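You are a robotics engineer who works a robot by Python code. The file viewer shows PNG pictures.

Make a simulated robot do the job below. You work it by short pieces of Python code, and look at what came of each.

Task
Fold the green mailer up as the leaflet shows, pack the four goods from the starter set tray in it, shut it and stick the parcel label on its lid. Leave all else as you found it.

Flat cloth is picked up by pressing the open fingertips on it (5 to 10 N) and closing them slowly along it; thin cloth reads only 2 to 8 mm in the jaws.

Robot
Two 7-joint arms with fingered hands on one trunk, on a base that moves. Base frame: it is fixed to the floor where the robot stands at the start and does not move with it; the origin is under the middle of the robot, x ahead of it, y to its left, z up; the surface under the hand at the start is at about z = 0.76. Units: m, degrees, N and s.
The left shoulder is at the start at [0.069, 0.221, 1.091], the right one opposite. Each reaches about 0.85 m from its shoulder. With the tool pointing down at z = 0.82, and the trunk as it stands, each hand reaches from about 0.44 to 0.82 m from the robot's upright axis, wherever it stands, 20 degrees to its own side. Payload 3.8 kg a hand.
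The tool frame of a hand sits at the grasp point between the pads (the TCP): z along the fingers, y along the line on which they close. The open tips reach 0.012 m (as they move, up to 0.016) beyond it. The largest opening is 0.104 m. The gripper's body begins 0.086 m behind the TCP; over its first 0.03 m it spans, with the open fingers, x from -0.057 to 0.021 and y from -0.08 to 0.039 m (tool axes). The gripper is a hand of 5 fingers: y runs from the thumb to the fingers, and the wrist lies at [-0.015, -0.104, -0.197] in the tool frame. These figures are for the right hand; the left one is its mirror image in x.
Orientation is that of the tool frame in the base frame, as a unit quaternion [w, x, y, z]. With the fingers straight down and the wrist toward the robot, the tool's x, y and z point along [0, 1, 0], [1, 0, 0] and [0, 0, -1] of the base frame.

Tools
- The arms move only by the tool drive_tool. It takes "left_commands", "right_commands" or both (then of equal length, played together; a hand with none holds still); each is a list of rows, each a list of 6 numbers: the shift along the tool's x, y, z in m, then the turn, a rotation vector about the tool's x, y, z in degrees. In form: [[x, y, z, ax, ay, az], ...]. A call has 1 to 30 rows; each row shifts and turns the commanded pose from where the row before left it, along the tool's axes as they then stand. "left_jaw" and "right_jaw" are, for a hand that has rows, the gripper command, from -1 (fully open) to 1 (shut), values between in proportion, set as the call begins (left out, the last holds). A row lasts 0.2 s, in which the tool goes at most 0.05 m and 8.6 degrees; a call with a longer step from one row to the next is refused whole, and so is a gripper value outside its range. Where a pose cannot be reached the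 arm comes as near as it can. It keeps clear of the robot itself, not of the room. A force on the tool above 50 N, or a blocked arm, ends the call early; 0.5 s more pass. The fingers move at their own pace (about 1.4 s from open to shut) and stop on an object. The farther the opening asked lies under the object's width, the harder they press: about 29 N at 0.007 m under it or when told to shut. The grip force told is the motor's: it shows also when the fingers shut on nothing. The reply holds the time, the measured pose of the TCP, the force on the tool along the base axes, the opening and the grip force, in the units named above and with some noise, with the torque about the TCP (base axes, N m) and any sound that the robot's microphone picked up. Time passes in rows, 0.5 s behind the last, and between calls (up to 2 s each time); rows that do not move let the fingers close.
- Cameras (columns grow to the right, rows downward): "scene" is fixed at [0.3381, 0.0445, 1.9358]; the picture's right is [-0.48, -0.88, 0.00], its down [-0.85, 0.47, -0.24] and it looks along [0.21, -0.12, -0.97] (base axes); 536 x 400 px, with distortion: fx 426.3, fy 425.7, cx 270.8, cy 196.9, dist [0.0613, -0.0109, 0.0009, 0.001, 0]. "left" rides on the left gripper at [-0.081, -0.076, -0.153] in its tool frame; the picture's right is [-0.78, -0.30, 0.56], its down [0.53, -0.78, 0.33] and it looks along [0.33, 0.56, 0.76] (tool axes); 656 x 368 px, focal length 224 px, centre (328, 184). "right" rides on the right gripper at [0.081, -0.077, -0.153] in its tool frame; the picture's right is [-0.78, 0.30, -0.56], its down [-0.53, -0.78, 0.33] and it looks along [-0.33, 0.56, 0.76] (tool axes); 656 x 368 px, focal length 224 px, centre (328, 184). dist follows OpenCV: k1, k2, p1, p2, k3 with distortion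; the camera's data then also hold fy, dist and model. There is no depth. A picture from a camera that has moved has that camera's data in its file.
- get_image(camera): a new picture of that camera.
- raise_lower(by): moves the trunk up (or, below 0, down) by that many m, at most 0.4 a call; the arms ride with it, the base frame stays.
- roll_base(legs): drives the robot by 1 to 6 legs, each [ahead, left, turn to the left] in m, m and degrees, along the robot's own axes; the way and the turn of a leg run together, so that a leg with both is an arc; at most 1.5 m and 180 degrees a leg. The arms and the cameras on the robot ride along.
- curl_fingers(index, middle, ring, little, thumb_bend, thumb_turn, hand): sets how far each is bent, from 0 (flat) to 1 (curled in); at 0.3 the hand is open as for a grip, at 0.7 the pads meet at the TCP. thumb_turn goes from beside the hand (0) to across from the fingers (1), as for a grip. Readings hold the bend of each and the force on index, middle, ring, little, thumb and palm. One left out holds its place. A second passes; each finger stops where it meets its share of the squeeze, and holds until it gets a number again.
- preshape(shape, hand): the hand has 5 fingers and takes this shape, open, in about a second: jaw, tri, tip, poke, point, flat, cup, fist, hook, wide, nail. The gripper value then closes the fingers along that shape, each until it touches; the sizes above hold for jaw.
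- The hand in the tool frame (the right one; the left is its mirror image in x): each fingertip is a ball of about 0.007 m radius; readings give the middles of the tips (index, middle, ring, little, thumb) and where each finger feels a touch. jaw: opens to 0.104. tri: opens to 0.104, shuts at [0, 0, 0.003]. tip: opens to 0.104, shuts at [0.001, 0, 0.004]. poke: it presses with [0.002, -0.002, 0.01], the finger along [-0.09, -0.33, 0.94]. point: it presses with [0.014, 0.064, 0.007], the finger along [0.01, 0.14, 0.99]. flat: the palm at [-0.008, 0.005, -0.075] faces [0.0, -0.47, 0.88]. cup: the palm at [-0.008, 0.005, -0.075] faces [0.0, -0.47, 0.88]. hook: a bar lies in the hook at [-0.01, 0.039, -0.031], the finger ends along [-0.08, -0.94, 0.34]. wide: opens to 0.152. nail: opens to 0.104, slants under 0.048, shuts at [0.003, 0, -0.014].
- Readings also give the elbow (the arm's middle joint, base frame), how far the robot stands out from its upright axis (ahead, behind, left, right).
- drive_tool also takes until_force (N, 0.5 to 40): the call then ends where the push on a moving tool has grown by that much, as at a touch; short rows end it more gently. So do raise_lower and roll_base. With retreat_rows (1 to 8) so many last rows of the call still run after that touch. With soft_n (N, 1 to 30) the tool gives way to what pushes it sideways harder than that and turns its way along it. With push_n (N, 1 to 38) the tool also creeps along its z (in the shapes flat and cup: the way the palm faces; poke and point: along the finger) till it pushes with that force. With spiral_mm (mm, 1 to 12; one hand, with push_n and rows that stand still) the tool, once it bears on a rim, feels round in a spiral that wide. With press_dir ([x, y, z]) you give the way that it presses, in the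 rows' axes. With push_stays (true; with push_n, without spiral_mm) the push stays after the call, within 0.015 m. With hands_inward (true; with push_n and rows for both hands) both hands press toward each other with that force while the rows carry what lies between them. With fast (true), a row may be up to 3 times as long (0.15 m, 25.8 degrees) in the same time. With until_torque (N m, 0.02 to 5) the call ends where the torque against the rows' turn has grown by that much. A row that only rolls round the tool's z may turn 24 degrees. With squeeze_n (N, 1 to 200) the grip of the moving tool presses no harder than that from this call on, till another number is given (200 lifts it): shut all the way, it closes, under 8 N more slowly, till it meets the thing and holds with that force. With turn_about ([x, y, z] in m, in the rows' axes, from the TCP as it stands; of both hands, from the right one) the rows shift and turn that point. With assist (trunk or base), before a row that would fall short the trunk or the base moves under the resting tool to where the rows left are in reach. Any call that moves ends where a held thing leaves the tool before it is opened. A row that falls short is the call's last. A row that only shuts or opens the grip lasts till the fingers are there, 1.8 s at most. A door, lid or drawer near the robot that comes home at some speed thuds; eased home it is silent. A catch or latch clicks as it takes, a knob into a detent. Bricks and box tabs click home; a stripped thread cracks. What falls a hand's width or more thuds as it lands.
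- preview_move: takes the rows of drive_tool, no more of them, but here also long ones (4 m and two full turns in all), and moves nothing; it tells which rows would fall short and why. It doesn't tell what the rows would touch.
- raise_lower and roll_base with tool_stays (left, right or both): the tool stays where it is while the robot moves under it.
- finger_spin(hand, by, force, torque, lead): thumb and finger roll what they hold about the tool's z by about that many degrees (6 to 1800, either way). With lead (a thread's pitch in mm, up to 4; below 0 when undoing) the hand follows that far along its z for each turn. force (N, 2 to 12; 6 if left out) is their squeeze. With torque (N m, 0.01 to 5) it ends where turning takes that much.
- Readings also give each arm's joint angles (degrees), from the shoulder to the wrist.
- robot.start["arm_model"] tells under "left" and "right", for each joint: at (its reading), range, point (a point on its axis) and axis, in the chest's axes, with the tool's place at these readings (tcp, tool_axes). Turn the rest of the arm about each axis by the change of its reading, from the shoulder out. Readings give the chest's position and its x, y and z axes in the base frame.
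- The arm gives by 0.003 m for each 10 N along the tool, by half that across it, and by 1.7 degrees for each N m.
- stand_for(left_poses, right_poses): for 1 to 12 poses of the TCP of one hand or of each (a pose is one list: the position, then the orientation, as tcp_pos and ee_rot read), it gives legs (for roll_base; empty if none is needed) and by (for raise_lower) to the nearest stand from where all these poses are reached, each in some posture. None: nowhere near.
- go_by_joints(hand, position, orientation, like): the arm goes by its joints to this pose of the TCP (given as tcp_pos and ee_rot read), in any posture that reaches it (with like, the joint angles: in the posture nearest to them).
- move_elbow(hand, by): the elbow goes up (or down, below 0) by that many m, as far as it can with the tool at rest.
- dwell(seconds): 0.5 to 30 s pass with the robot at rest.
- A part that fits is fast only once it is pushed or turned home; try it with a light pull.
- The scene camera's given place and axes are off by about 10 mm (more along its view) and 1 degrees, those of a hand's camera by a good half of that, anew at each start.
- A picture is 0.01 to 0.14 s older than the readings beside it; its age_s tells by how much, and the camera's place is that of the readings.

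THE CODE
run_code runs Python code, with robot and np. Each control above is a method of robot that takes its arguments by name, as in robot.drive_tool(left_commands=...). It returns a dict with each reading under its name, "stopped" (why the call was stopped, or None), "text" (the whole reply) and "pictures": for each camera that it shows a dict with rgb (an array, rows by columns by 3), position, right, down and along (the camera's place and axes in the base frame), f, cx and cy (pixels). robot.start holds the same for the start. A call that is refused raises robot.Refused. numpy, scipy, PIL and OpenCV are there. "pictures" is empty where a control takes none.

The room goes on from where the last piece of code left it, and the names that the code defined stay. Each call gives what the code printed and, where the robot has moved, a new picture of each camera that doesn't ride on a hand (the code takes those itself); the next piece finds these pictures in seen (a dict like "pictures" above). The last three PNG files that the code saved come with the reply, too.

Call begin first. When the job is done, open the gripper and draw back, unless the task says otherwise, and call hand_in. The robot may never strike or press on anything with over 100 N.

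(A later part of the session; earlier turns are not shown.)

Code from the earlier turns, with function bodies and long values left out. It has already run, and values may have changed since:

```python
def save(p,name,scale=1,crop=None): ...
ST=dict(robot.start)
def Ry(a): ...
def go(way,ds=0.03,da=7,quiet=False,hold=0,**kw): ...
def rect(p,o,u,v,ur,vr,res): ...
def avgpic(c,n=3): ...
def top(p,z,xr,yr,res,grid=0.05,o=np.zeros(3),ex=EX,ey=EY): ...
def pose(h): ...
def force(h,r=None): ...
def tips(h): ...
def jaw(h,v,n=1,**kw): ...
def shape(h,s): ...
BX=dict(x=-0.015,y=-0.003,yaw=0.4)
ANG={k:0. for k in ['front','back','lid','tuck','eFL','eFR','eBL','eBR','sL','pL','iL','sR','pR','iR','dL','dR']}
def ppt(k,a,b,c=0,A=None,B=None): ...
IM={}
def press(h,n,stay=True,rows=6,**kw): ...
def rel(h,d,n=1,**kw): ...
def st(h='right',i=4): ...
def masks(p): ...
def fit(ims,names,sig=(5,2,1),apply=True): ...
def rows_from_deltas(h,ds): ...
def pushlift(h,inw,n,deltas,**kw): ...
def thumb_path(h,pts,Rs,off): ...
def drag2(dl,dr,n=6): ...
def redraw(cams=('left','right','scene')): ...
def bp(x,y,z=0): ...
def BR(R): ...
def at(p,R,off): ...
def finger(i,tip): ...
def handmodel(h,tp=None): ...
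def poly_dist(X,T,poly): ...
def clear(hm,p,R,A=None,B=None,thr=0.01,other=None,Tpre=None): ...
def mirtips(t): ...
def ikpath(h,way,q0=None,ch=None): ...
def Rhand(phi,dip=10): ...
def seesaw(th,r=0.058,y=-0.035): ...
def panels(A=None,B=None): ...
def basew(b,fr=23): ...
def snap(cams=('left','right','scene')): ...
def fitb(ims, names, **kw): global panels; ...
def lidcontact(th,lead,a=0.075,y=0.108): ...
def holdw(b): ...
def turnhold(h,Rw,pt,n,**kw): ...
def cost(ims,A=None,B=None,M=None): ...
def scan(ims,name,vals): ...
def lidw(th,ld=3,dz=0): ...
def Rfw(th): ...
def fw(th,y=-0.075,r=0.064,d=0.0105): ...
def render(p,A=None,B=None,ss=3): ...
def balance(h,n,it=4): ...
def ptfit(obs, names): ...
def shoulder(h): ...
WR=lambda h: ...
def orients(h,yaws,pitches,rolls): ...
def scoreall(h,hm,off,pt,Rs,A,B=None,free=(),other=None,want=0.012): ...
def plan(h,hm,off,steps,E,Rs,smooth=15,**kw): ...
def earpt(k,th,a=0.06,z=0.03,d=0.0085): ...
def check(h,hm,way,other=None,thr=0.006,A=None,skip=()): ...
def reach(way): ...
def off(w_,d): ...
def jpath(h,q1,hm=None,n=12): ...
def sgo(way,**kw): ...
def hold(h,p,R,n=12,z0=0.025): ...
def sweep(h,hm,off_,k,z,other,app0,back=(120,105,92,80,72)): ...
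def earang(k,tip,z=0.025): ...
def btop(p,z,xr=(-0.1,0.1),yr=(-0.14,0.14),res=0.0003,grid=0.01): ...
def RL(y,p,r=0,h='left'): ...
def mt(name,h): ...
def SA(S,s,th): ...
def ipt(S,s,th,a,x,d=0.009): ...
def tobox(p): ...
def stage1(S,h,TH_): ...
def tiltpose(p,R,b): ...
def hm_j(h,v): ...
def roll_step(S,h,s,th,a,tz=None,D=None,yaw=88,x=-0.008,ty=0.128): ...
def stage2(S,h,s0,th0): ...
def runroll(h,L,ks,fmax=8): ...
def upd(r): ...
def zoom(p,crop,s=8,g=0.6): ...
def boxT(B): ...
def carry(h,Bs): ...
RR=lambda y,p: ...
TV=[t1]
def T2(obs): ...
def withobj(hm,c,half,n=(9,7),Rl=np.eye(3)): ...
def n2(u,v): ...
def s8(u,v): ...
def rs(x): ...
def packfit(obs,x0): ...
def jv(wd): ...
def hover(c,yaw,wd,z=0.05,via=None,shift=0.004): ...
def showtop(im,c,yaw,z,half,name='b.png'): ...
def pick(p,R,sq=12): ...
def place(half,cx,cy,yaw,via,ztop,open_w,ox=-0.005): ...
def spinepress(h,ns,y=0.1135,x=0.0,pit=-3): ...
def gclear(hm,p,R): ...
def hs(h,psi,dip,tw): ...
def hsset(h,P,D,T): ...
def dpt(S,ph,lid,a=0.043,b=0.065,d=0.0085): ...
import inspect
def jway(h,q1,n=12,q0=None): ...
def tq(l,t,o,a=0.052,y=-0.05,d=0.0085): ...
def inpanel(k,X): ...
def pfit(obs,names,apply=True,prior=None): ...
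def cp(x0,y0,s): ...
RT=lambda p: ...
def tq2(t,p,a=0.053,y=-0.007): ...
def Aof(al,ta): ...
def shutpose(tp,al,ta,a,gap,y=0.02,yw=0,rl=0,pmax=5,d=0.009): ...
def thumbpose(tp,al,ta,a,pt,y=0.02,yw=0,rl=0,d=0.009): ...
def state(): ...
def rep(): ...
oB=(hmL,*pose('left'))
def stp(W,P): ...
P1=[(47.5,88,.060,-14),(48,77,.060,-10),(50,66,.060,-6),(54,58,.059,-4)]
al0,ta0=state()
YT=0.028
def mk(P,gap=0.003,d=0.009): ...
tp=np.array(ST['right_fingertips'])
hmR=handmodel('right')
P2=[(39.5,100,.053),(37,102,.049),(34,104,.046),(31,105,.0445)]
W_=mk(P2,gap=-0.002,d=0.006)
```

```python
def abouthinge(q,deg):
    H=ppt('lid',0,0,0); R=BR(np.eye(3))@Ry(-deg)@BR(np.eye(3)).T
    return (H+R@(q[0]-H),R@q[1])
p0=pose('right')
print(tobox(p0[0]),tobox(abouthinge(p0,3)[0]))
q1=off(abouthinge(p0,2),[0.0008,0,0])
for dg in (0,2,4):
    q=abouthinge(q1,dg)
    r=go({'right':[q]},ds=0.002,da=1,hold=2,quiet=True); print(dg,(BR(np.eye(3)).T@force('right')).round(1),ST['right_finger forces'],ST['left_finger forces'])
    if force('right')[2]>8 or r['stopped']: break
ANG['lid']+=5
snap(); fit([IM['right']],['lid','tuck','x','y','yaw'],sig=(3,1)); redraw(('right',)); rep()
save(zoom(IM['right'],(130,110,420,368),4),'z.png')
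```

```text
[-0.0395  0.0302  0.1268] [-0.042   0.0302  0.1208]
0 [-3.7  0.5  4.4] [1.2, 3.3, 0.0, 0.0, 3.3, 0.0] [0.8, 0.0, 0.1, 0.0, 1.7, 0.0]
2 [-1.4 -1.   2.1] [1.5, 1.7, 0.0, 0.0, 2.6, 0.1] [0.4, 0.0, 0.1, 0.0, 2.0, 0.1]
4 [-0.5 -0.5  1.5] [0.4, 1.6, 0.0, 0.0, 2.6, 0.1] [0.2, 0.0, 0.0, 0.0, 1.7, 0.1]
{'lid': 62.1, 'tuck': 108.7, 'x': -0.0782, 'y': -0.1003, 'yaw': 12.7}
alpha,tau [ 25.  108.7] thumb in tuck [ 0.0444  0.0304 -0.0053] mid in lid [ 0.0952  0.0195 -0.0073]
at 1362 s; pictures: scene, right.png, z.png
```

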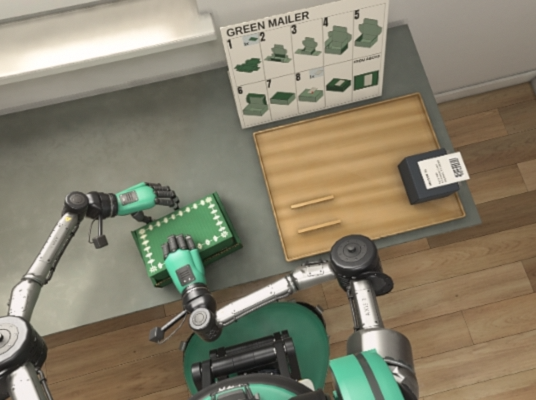

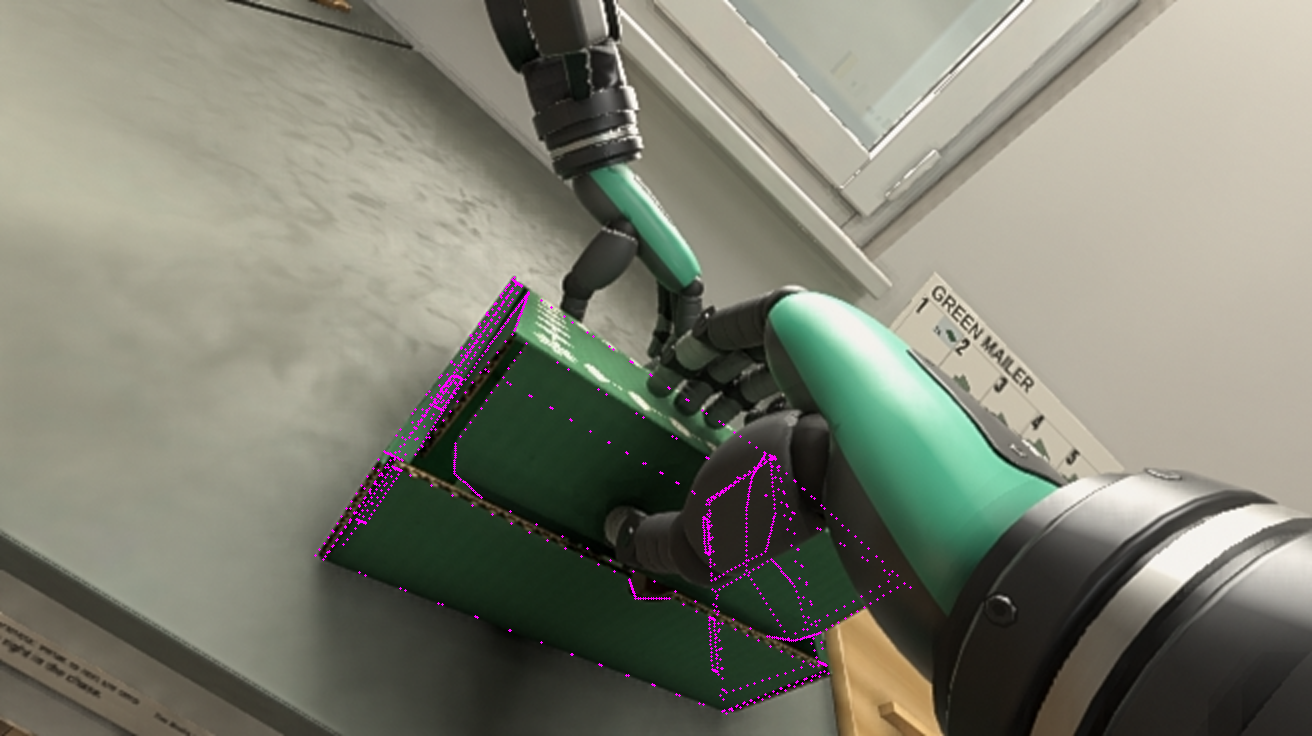

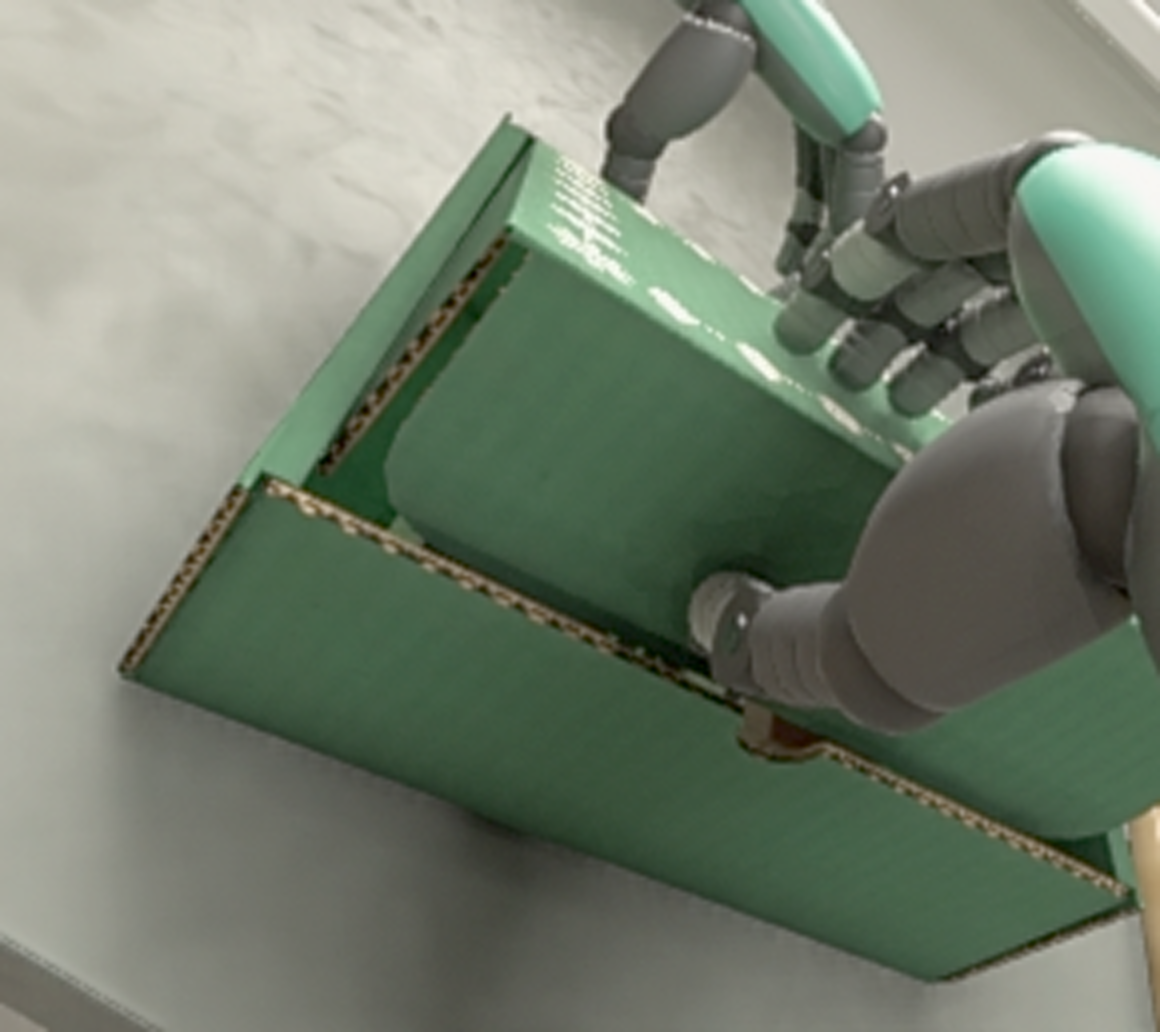

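```python
tp=np.array(ST['right_fingertips']); hmR=handmodel('right')
def fpose(al,b,pt,y=0.0195,d=0.0073): return at(ppt('lid',b,y,-d,Aof(al,100)),RL(0,pt,0,'right'),tp[1])
Rn=BR(np.eye(3)).T@pose('right')[1]; ptn=np.degrees(np.arctan2(-Rn[0,2],-Rn[2,2])); print('pitch now',ptn,tobox(tips('right')[4]))
P3=[(21.5,.0955,ptn-3.3),(20,.097,ptn+3),(17,.100,ptn+11),(13,.104,ptn+17)]
W_=[fpose(*x) for x in P3]
for q,x in zip(W_,P3): print(np.round(x,3),tobox(q[0]+q[1]@tp[4]).round(4),clear(hmR,*q,A=Aof(x[0],103),thr=0.006))
assert reach({'right':W_})
```

```text
pitch now -24.823927712038063 [-0.0719  0.0304  0.0962]
[ 21.5     0.096 -28.124] [-0.0733  0.0301  0.0875] [(-7, 'tuck', 'thumbtip'), (-1, 'lid', 'middletip'), (1, 'lid', 'indextip'), (3, 'front', 'thumbtip'), (3, 'lid', 'ringtip')]
[ 20.      0.097 -21.824] [-0.0788  0.0301  0.0926] [(-1, 'lid', 'middletip'), (-1, 'tuck', 'thumbtip'), (1, 'lid', 'indextip'), (4, 'lid', 'ringtip')]
[ 17.      0.1   -13.824] [-0.0864  0.0301  0.0978] [(-1, 'lid', 'middletip'), (1, 'lid', 'indextip'), (4, 'lid', 'ringtip')]
[13.     0.104 -7.824] [-0.0938  0.0301  0.0991] [(-1, 'lid', 'middletip'), (1, 'lid', 'indextip'), (4, 'lid', 'ringtip')]
at 1362 s; pictures: scene
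```

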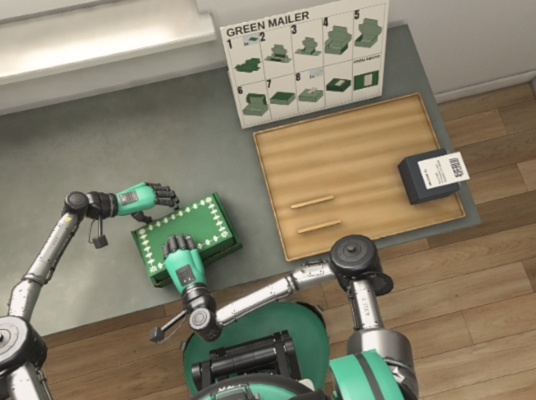

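```python
stp(W_,[tuple(np.round(x,3).tolist()) for x in P3])
ANG.update(Aof(13,100))
snap(); fit([IM['right']],['lid','x','y','yaw'],sig=(3,1)); redraw(('left','right')); rep()
save(zoom(IM['right'],(130,110,420,368),4),'z.png')
```

```text
(21.5, 0.096, -28.124) [-2.2  0.8  1.6] [0.6, 1.3, 0.0, 0.1, 2.2, 0.0] [0.2, 0.1, 0.0, 0.1, 1.8, 0.0]
(20.0, 0.097, -21.824) [-0.7 -0.6  3. ] [1.0, 2.4, 0.0, 0.1, 2.0, 0.1] [0.2, 0.1, 0.0, 0.0, 1.5, 0.1]
(17.0, 0.1, -13.824) [ 0.2 -0.3  1.7] [0.0, 1.9, 0.0, 0.0, 0.1, 0.1] [0.1, 0.1, 0.1, 0.0, 0.0, 0.0]
(13.0, 0.104, -7.824) [1.1 0.4 1.3] [0.0, 1.4, 0.0, 0.0, 0.1, 0.1] [0.1, 0.1, 0.0, 0.1, 0.0, 0.0]
{'lid': 75.9, 'x': -0.0809, 'y': -0.1003, 'yaw': 13.0}
alpha,tau [ 11.3 100. ] thumb in tuck [ 0.0079  0.0318 -0.0158] mid in lid [ 0.1003  0.0203 -0.0105]
at 1368 s; pictures: scene, left.png, right.png, z.png
```

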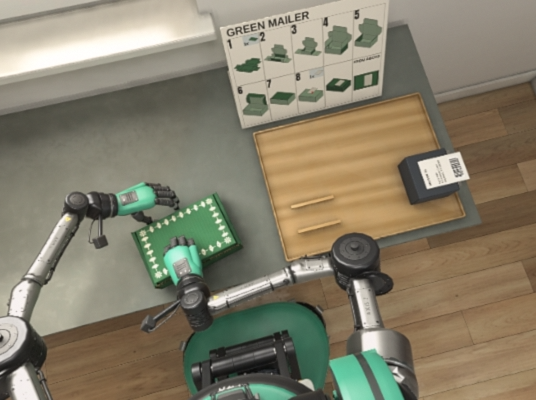

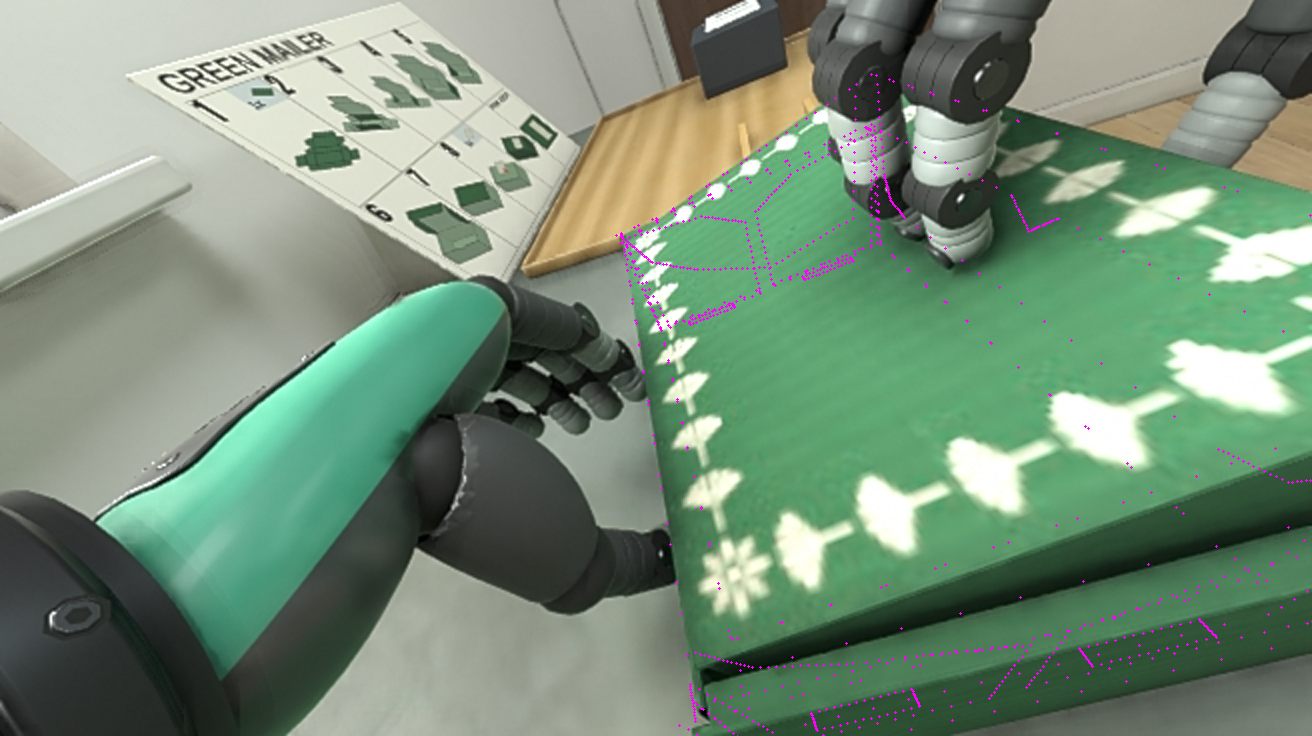

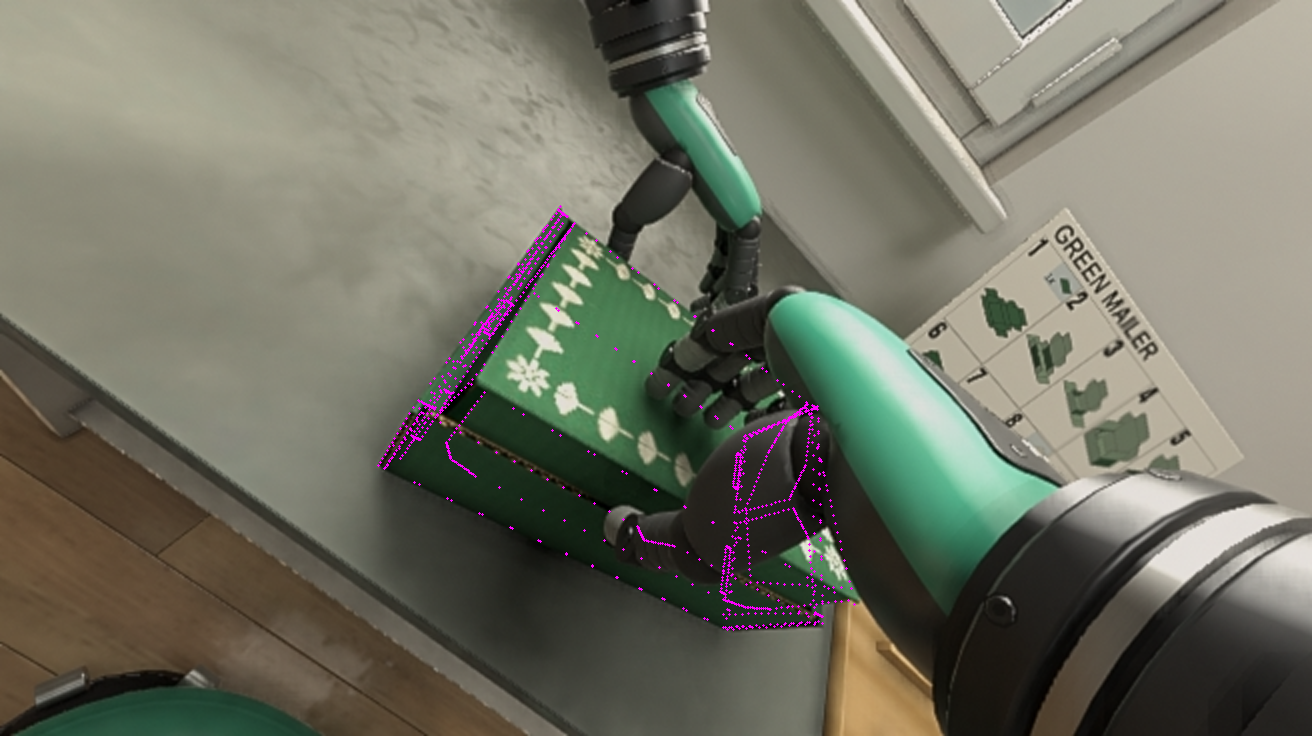

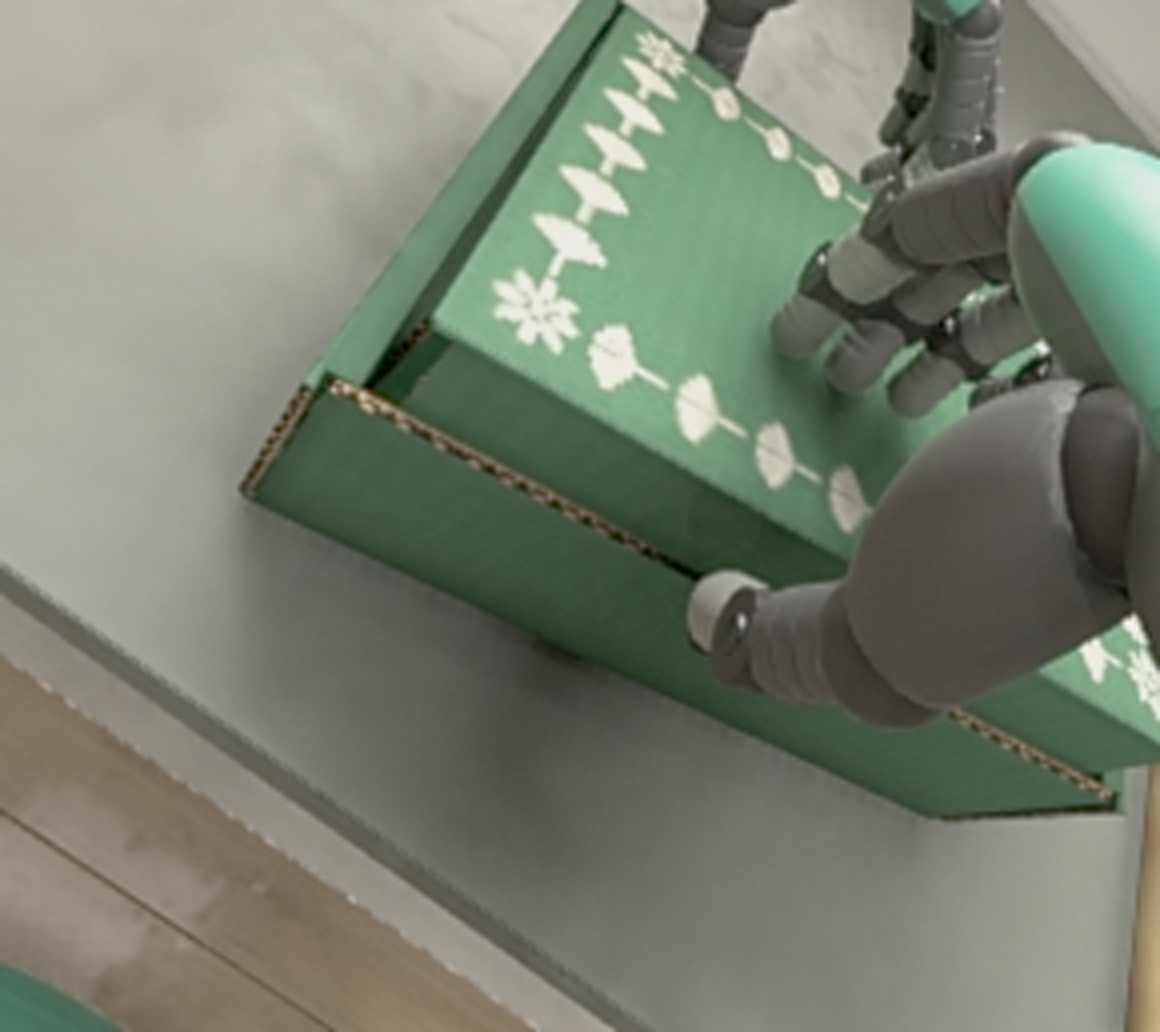

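```python
tp=np.array(ST['right_fingertips']); hmR=handmodel('right')
ANG.update(Aof(12.5,100))
P3=[(9,.104,-6),(5.5,.106,-5),(3,.107,-5),(1.5,.107,-5),(0,.107,-5)]
W_=[fpose(*x,d=0.0082) for x in P3]
print([(tobox(q[0]+q[1]@tp[4]).round(4),clear(hmR,*q,A=Aof(x[0],92),thr=0.006)) for q,x in zip(W_,P3)][-1])
assert reach({'right':W_})
for q,x in zip(W_,P3):
    r=go({'right':[q]},ds=0.002,da=2,hold=2,quiet=True); print(x,(BR(np.eye(3)).T@force('right')).round(1),ST['right_finger forces'],tobox(tips('right')[1]).round(4))
    if force('right')[2]>7 or r['stopped']: break
ANG.update(Aof(0,90))
snap(); redraw(('left','right'))
save(zoom(IM['right'],(130,80,440,368),4),'z.png')
```

```text
(array([-0.0999,  0.0307,  0.0799]), [(-1, 'lid', 'indextip'), (0, 'lid', 'middletip'), (5, 'lid', 'ringtip')])
(9, 0.104, -6) [1.1 1.1 2.8] [0.1, 3.3, 0.1, 0.1, 0.0, 0.0] [-0.0278  0.0183  0.103 ]
(5.5, 0.106, -5) [-0.2 -0.6  2.4] [0.0, 3.2, 0.1, 0.0, 0.0, 0.0] [-0.0333  0.0195  0.0941]
(3, 0.107, -5) [-1.1 -0.3  3.1] [0.0, 3.3, 0.0, 0.1, 0.0, 0.1] [-0.032   0.0191  0.0894]
(1.5, 0.107, -5) [1.1 0.1 1.6] [1.5, 0.4, 0.0, 0.1, 0.0, 0.0] [-0.0331  0.0201  0.0883]
(0, 0.107, -5) [-0.4 -0.5  1.5] [0.4, 1.1, 0.0, 0.0, 0.0, 0.0] [-0.0343  0.0194  0.0835]
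at 1374 s; pictures: scene, left.png, right.png, z.png
```

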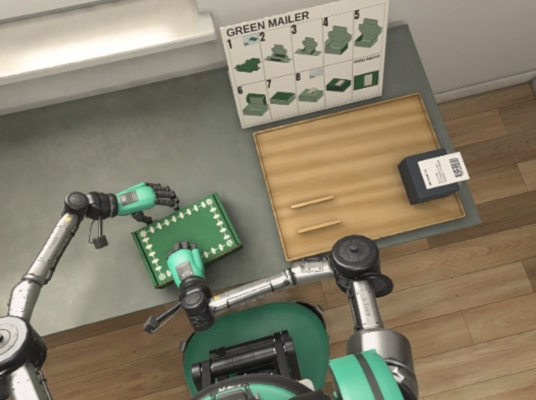

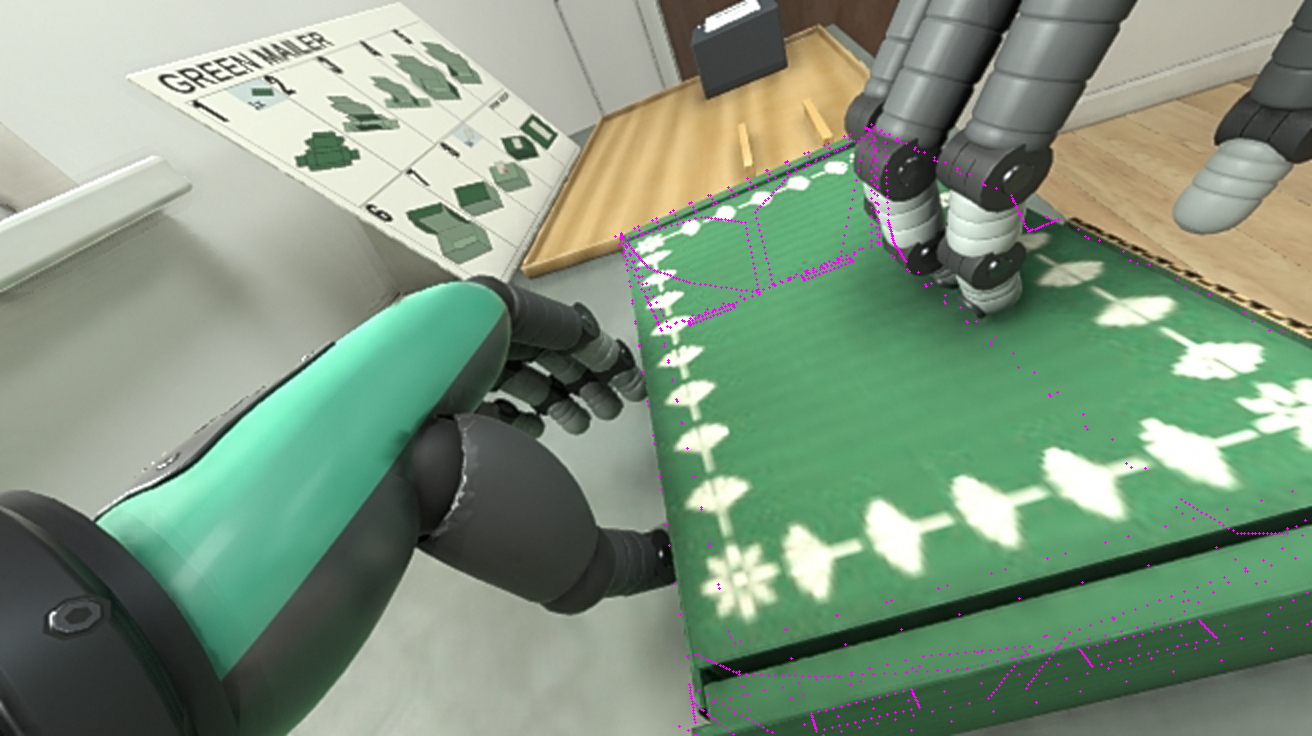

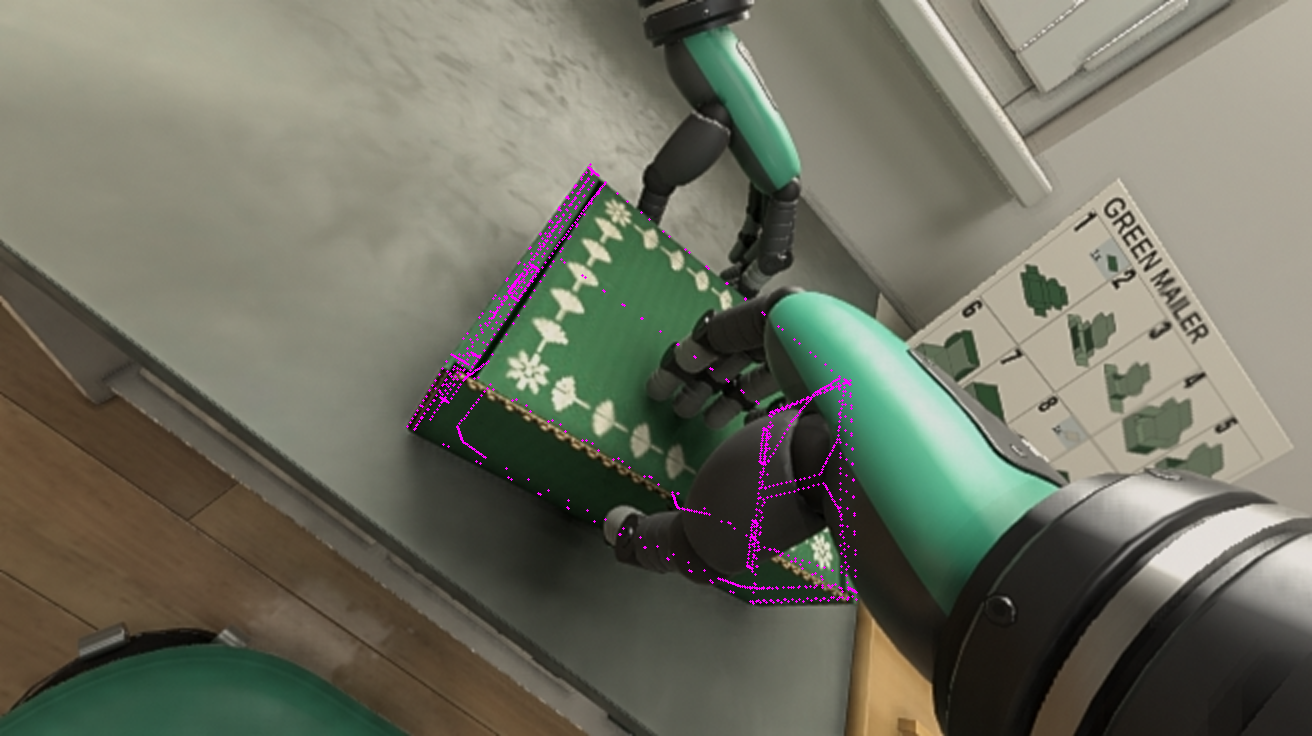

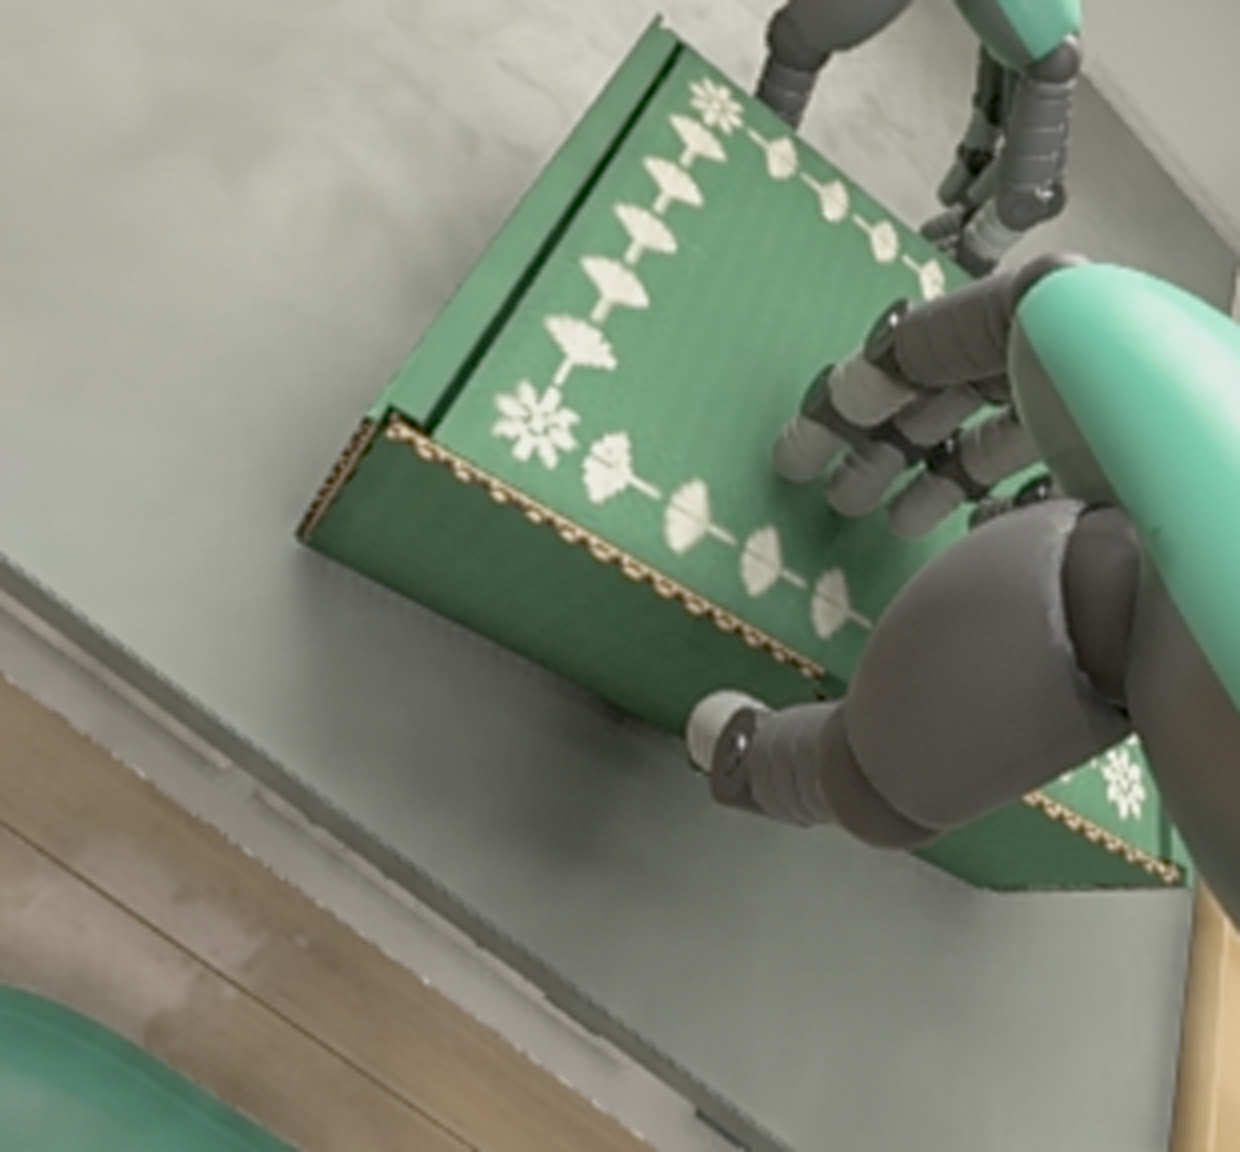

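```python
for i in range(4):
    r=go({'right':[off(pose('right'),[0,0,-0.001])]},hold=2,quiet=True) if False else rel('right',[0,0,-0.001],1)
    r=upd(robot.dwell(seconds=0.5)); print((BR(np.eye(3)).T@force('right')).round(1),ST['right_finger forces'],tobox(tips('right')[1]).round(4))
    if sum(ST['right_finger forces'][:3])>4.5: break
for i in range(4):
    r=rel('right',[0,0,0.002],1); print('up',ST['right_finger forces'],tobox(tips('right')[1]).round(4))
r=rel('right',[0,0,0.03],5)
r=upd(robot.dwell(seconds=3))
snap(); redraw(('left','right'))
```

```text
[-0.   0.4  1.5] [0.0, 1.1, 0.0, 0.0, 0.0, 0.0] [-0.0344  0.0194  0.083 ]
[-0.5 -0.6  1.8] [0.1, 1.0, 0.0, 0.0, 0.0, 0.0] [-0.0349  0.0191  0.084 ]
[-0.3 -0.1  3. ] [0.5, 2.3, 0.0, 0.1, 0.1, 0.0] [-0.035   0.0191  0.0822]
[-1.2 -0.7  5.2] [0.6, 4.5, 0.0, 0.1, 0.0, 0.1] [-0.0351  0.0191  0.0822]
up [0.0, 2.3, 0.0, 0.0, 0.0, 0.0] [-0.0354  0.0191  0.0824]
up [0.0, 0.0, 0.0, 0.0, 0.0, 0.0] [-0.0333  0.019   0.0847]
up [0.0, 0.1, 0.0, 0.1, 0.0, 0.1] [-0.0343  0.0194  0.086 ]
up [0.0, 0.0, 0.0, 0.0, 0.1, 0.0] [-0.0357  0.0199  0.0883]
at 1384 s; pictures: scene, left.png, right.png
```

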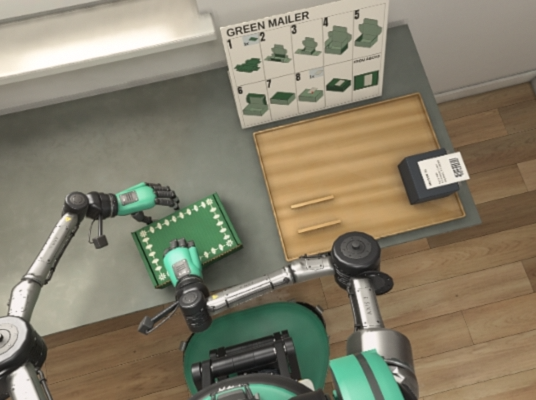

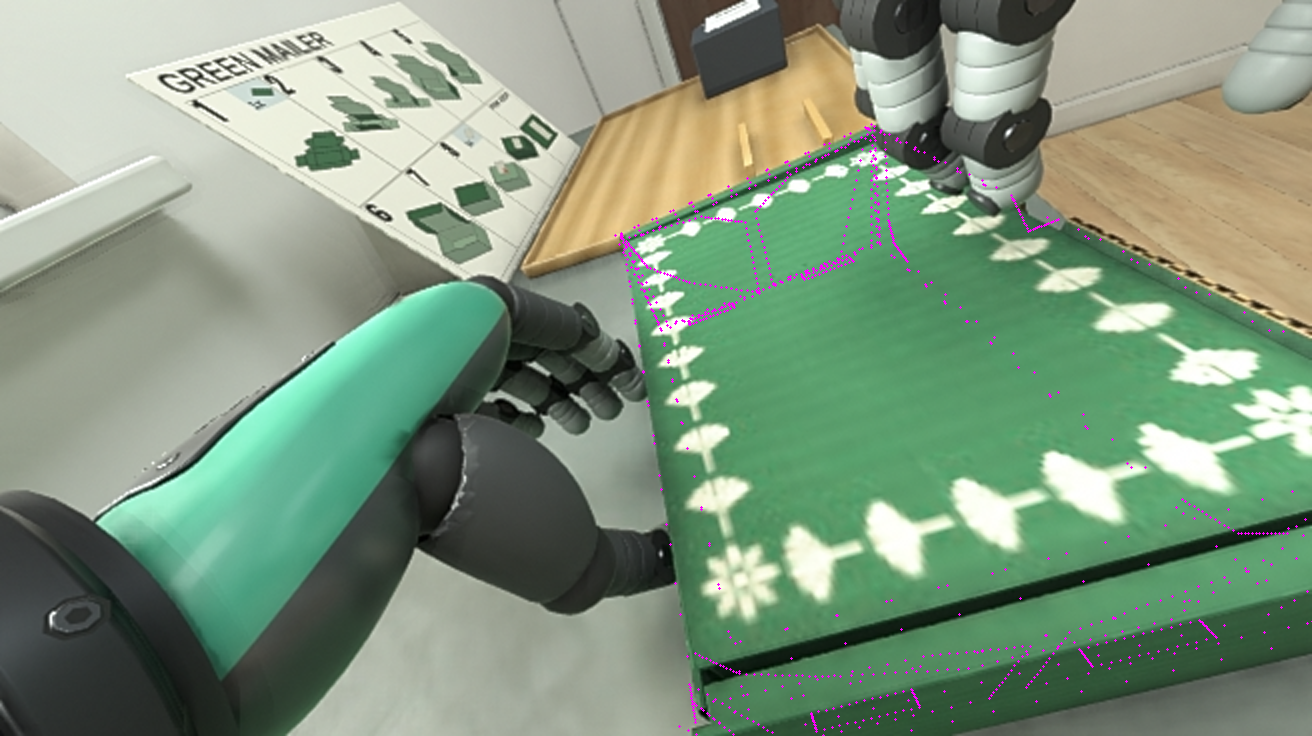

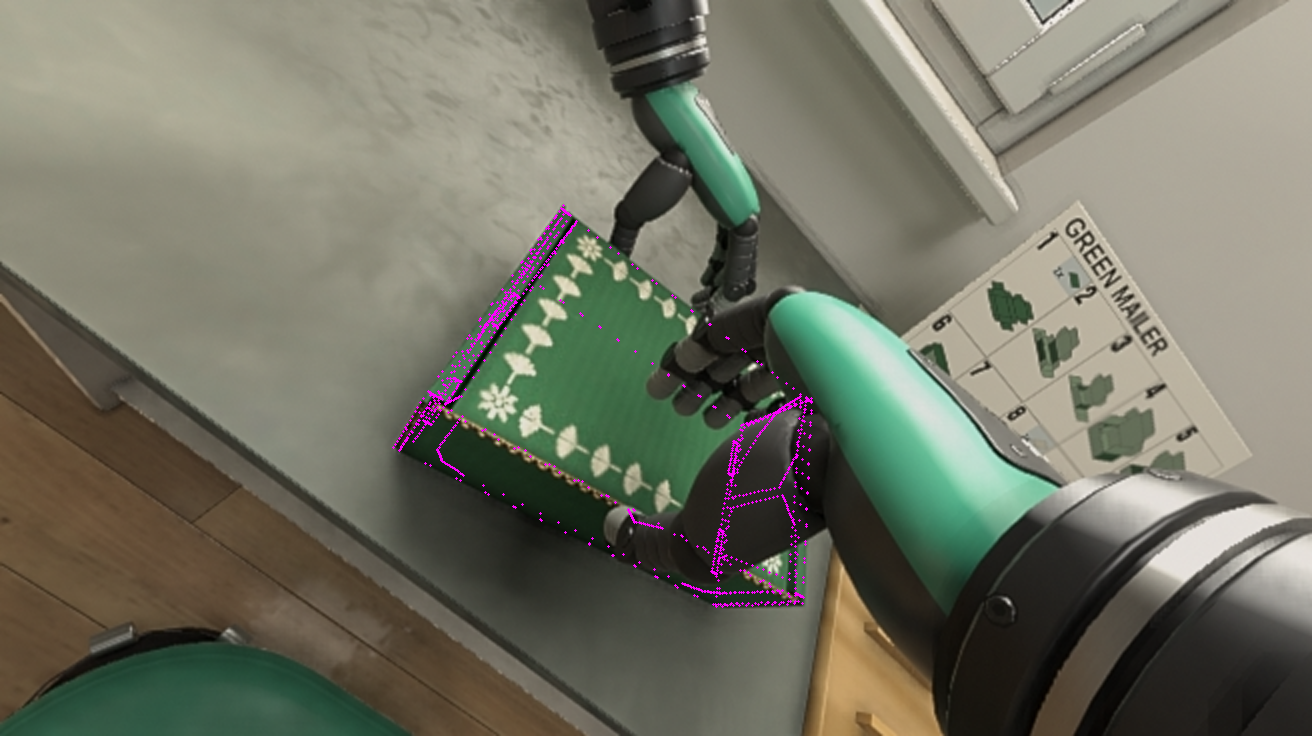

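```python
ANG.update(Aof(-1,90))
pl=pose('left')
r=sgo({'left':[off(pl,[0.015,0,0.0]),off(pl,[0.015,0.03,0.06]),off(pl,[-0.03,0.20,0.12])]},ds=0.02)
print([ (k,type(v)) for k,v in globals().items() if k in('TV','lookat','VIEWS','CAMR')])
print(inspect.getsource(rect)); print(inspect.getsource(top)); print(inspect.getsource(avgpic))
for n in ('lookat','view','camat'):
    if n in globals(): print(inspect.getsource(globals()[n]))
save(TV[1],'a.png',2); save(TV[2],'b.png',2)
```

```text
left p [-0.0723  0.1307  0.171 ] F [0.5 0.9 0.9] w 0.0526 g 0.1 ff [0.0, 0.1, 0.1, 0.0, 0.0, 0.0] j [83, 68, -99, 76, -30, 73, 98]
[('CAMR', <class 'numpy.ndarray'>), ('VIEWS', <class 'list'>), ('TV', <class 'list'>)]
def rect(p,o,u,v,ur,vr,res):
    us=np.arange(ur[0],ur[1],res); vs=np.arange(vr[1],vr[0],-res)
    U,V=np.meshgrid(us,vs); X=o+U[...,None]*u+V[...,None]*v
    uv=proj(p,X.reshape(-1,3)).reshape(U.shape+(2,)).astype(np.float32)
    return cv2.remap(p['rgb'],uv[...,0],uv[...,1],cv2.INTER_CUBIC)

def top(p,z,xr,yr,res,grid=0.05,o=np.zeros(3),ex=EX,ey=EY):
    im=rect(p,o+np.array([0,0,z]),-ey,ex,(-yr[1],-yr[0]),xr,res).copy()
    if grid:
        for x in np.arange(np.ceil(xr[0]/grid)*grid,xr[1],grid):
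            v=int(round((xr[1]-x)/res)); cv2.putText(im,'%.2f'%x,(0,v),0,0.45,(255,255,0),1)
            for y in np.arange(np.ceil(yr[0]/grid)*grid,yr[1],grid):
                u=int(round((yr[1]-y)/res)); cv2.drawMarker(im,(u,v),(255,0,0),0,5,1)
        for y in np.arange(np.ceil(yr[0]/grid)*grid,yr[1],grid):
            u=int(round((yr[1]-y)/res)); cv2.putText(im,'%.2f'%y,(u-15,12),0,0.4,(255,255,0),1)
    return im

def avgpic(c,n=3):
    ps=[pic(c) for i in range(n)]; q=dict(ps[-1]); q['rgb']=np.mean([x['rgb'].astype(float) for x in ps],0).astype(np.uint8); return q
at 1387 s; pictures: scene, a.png, b.png
```

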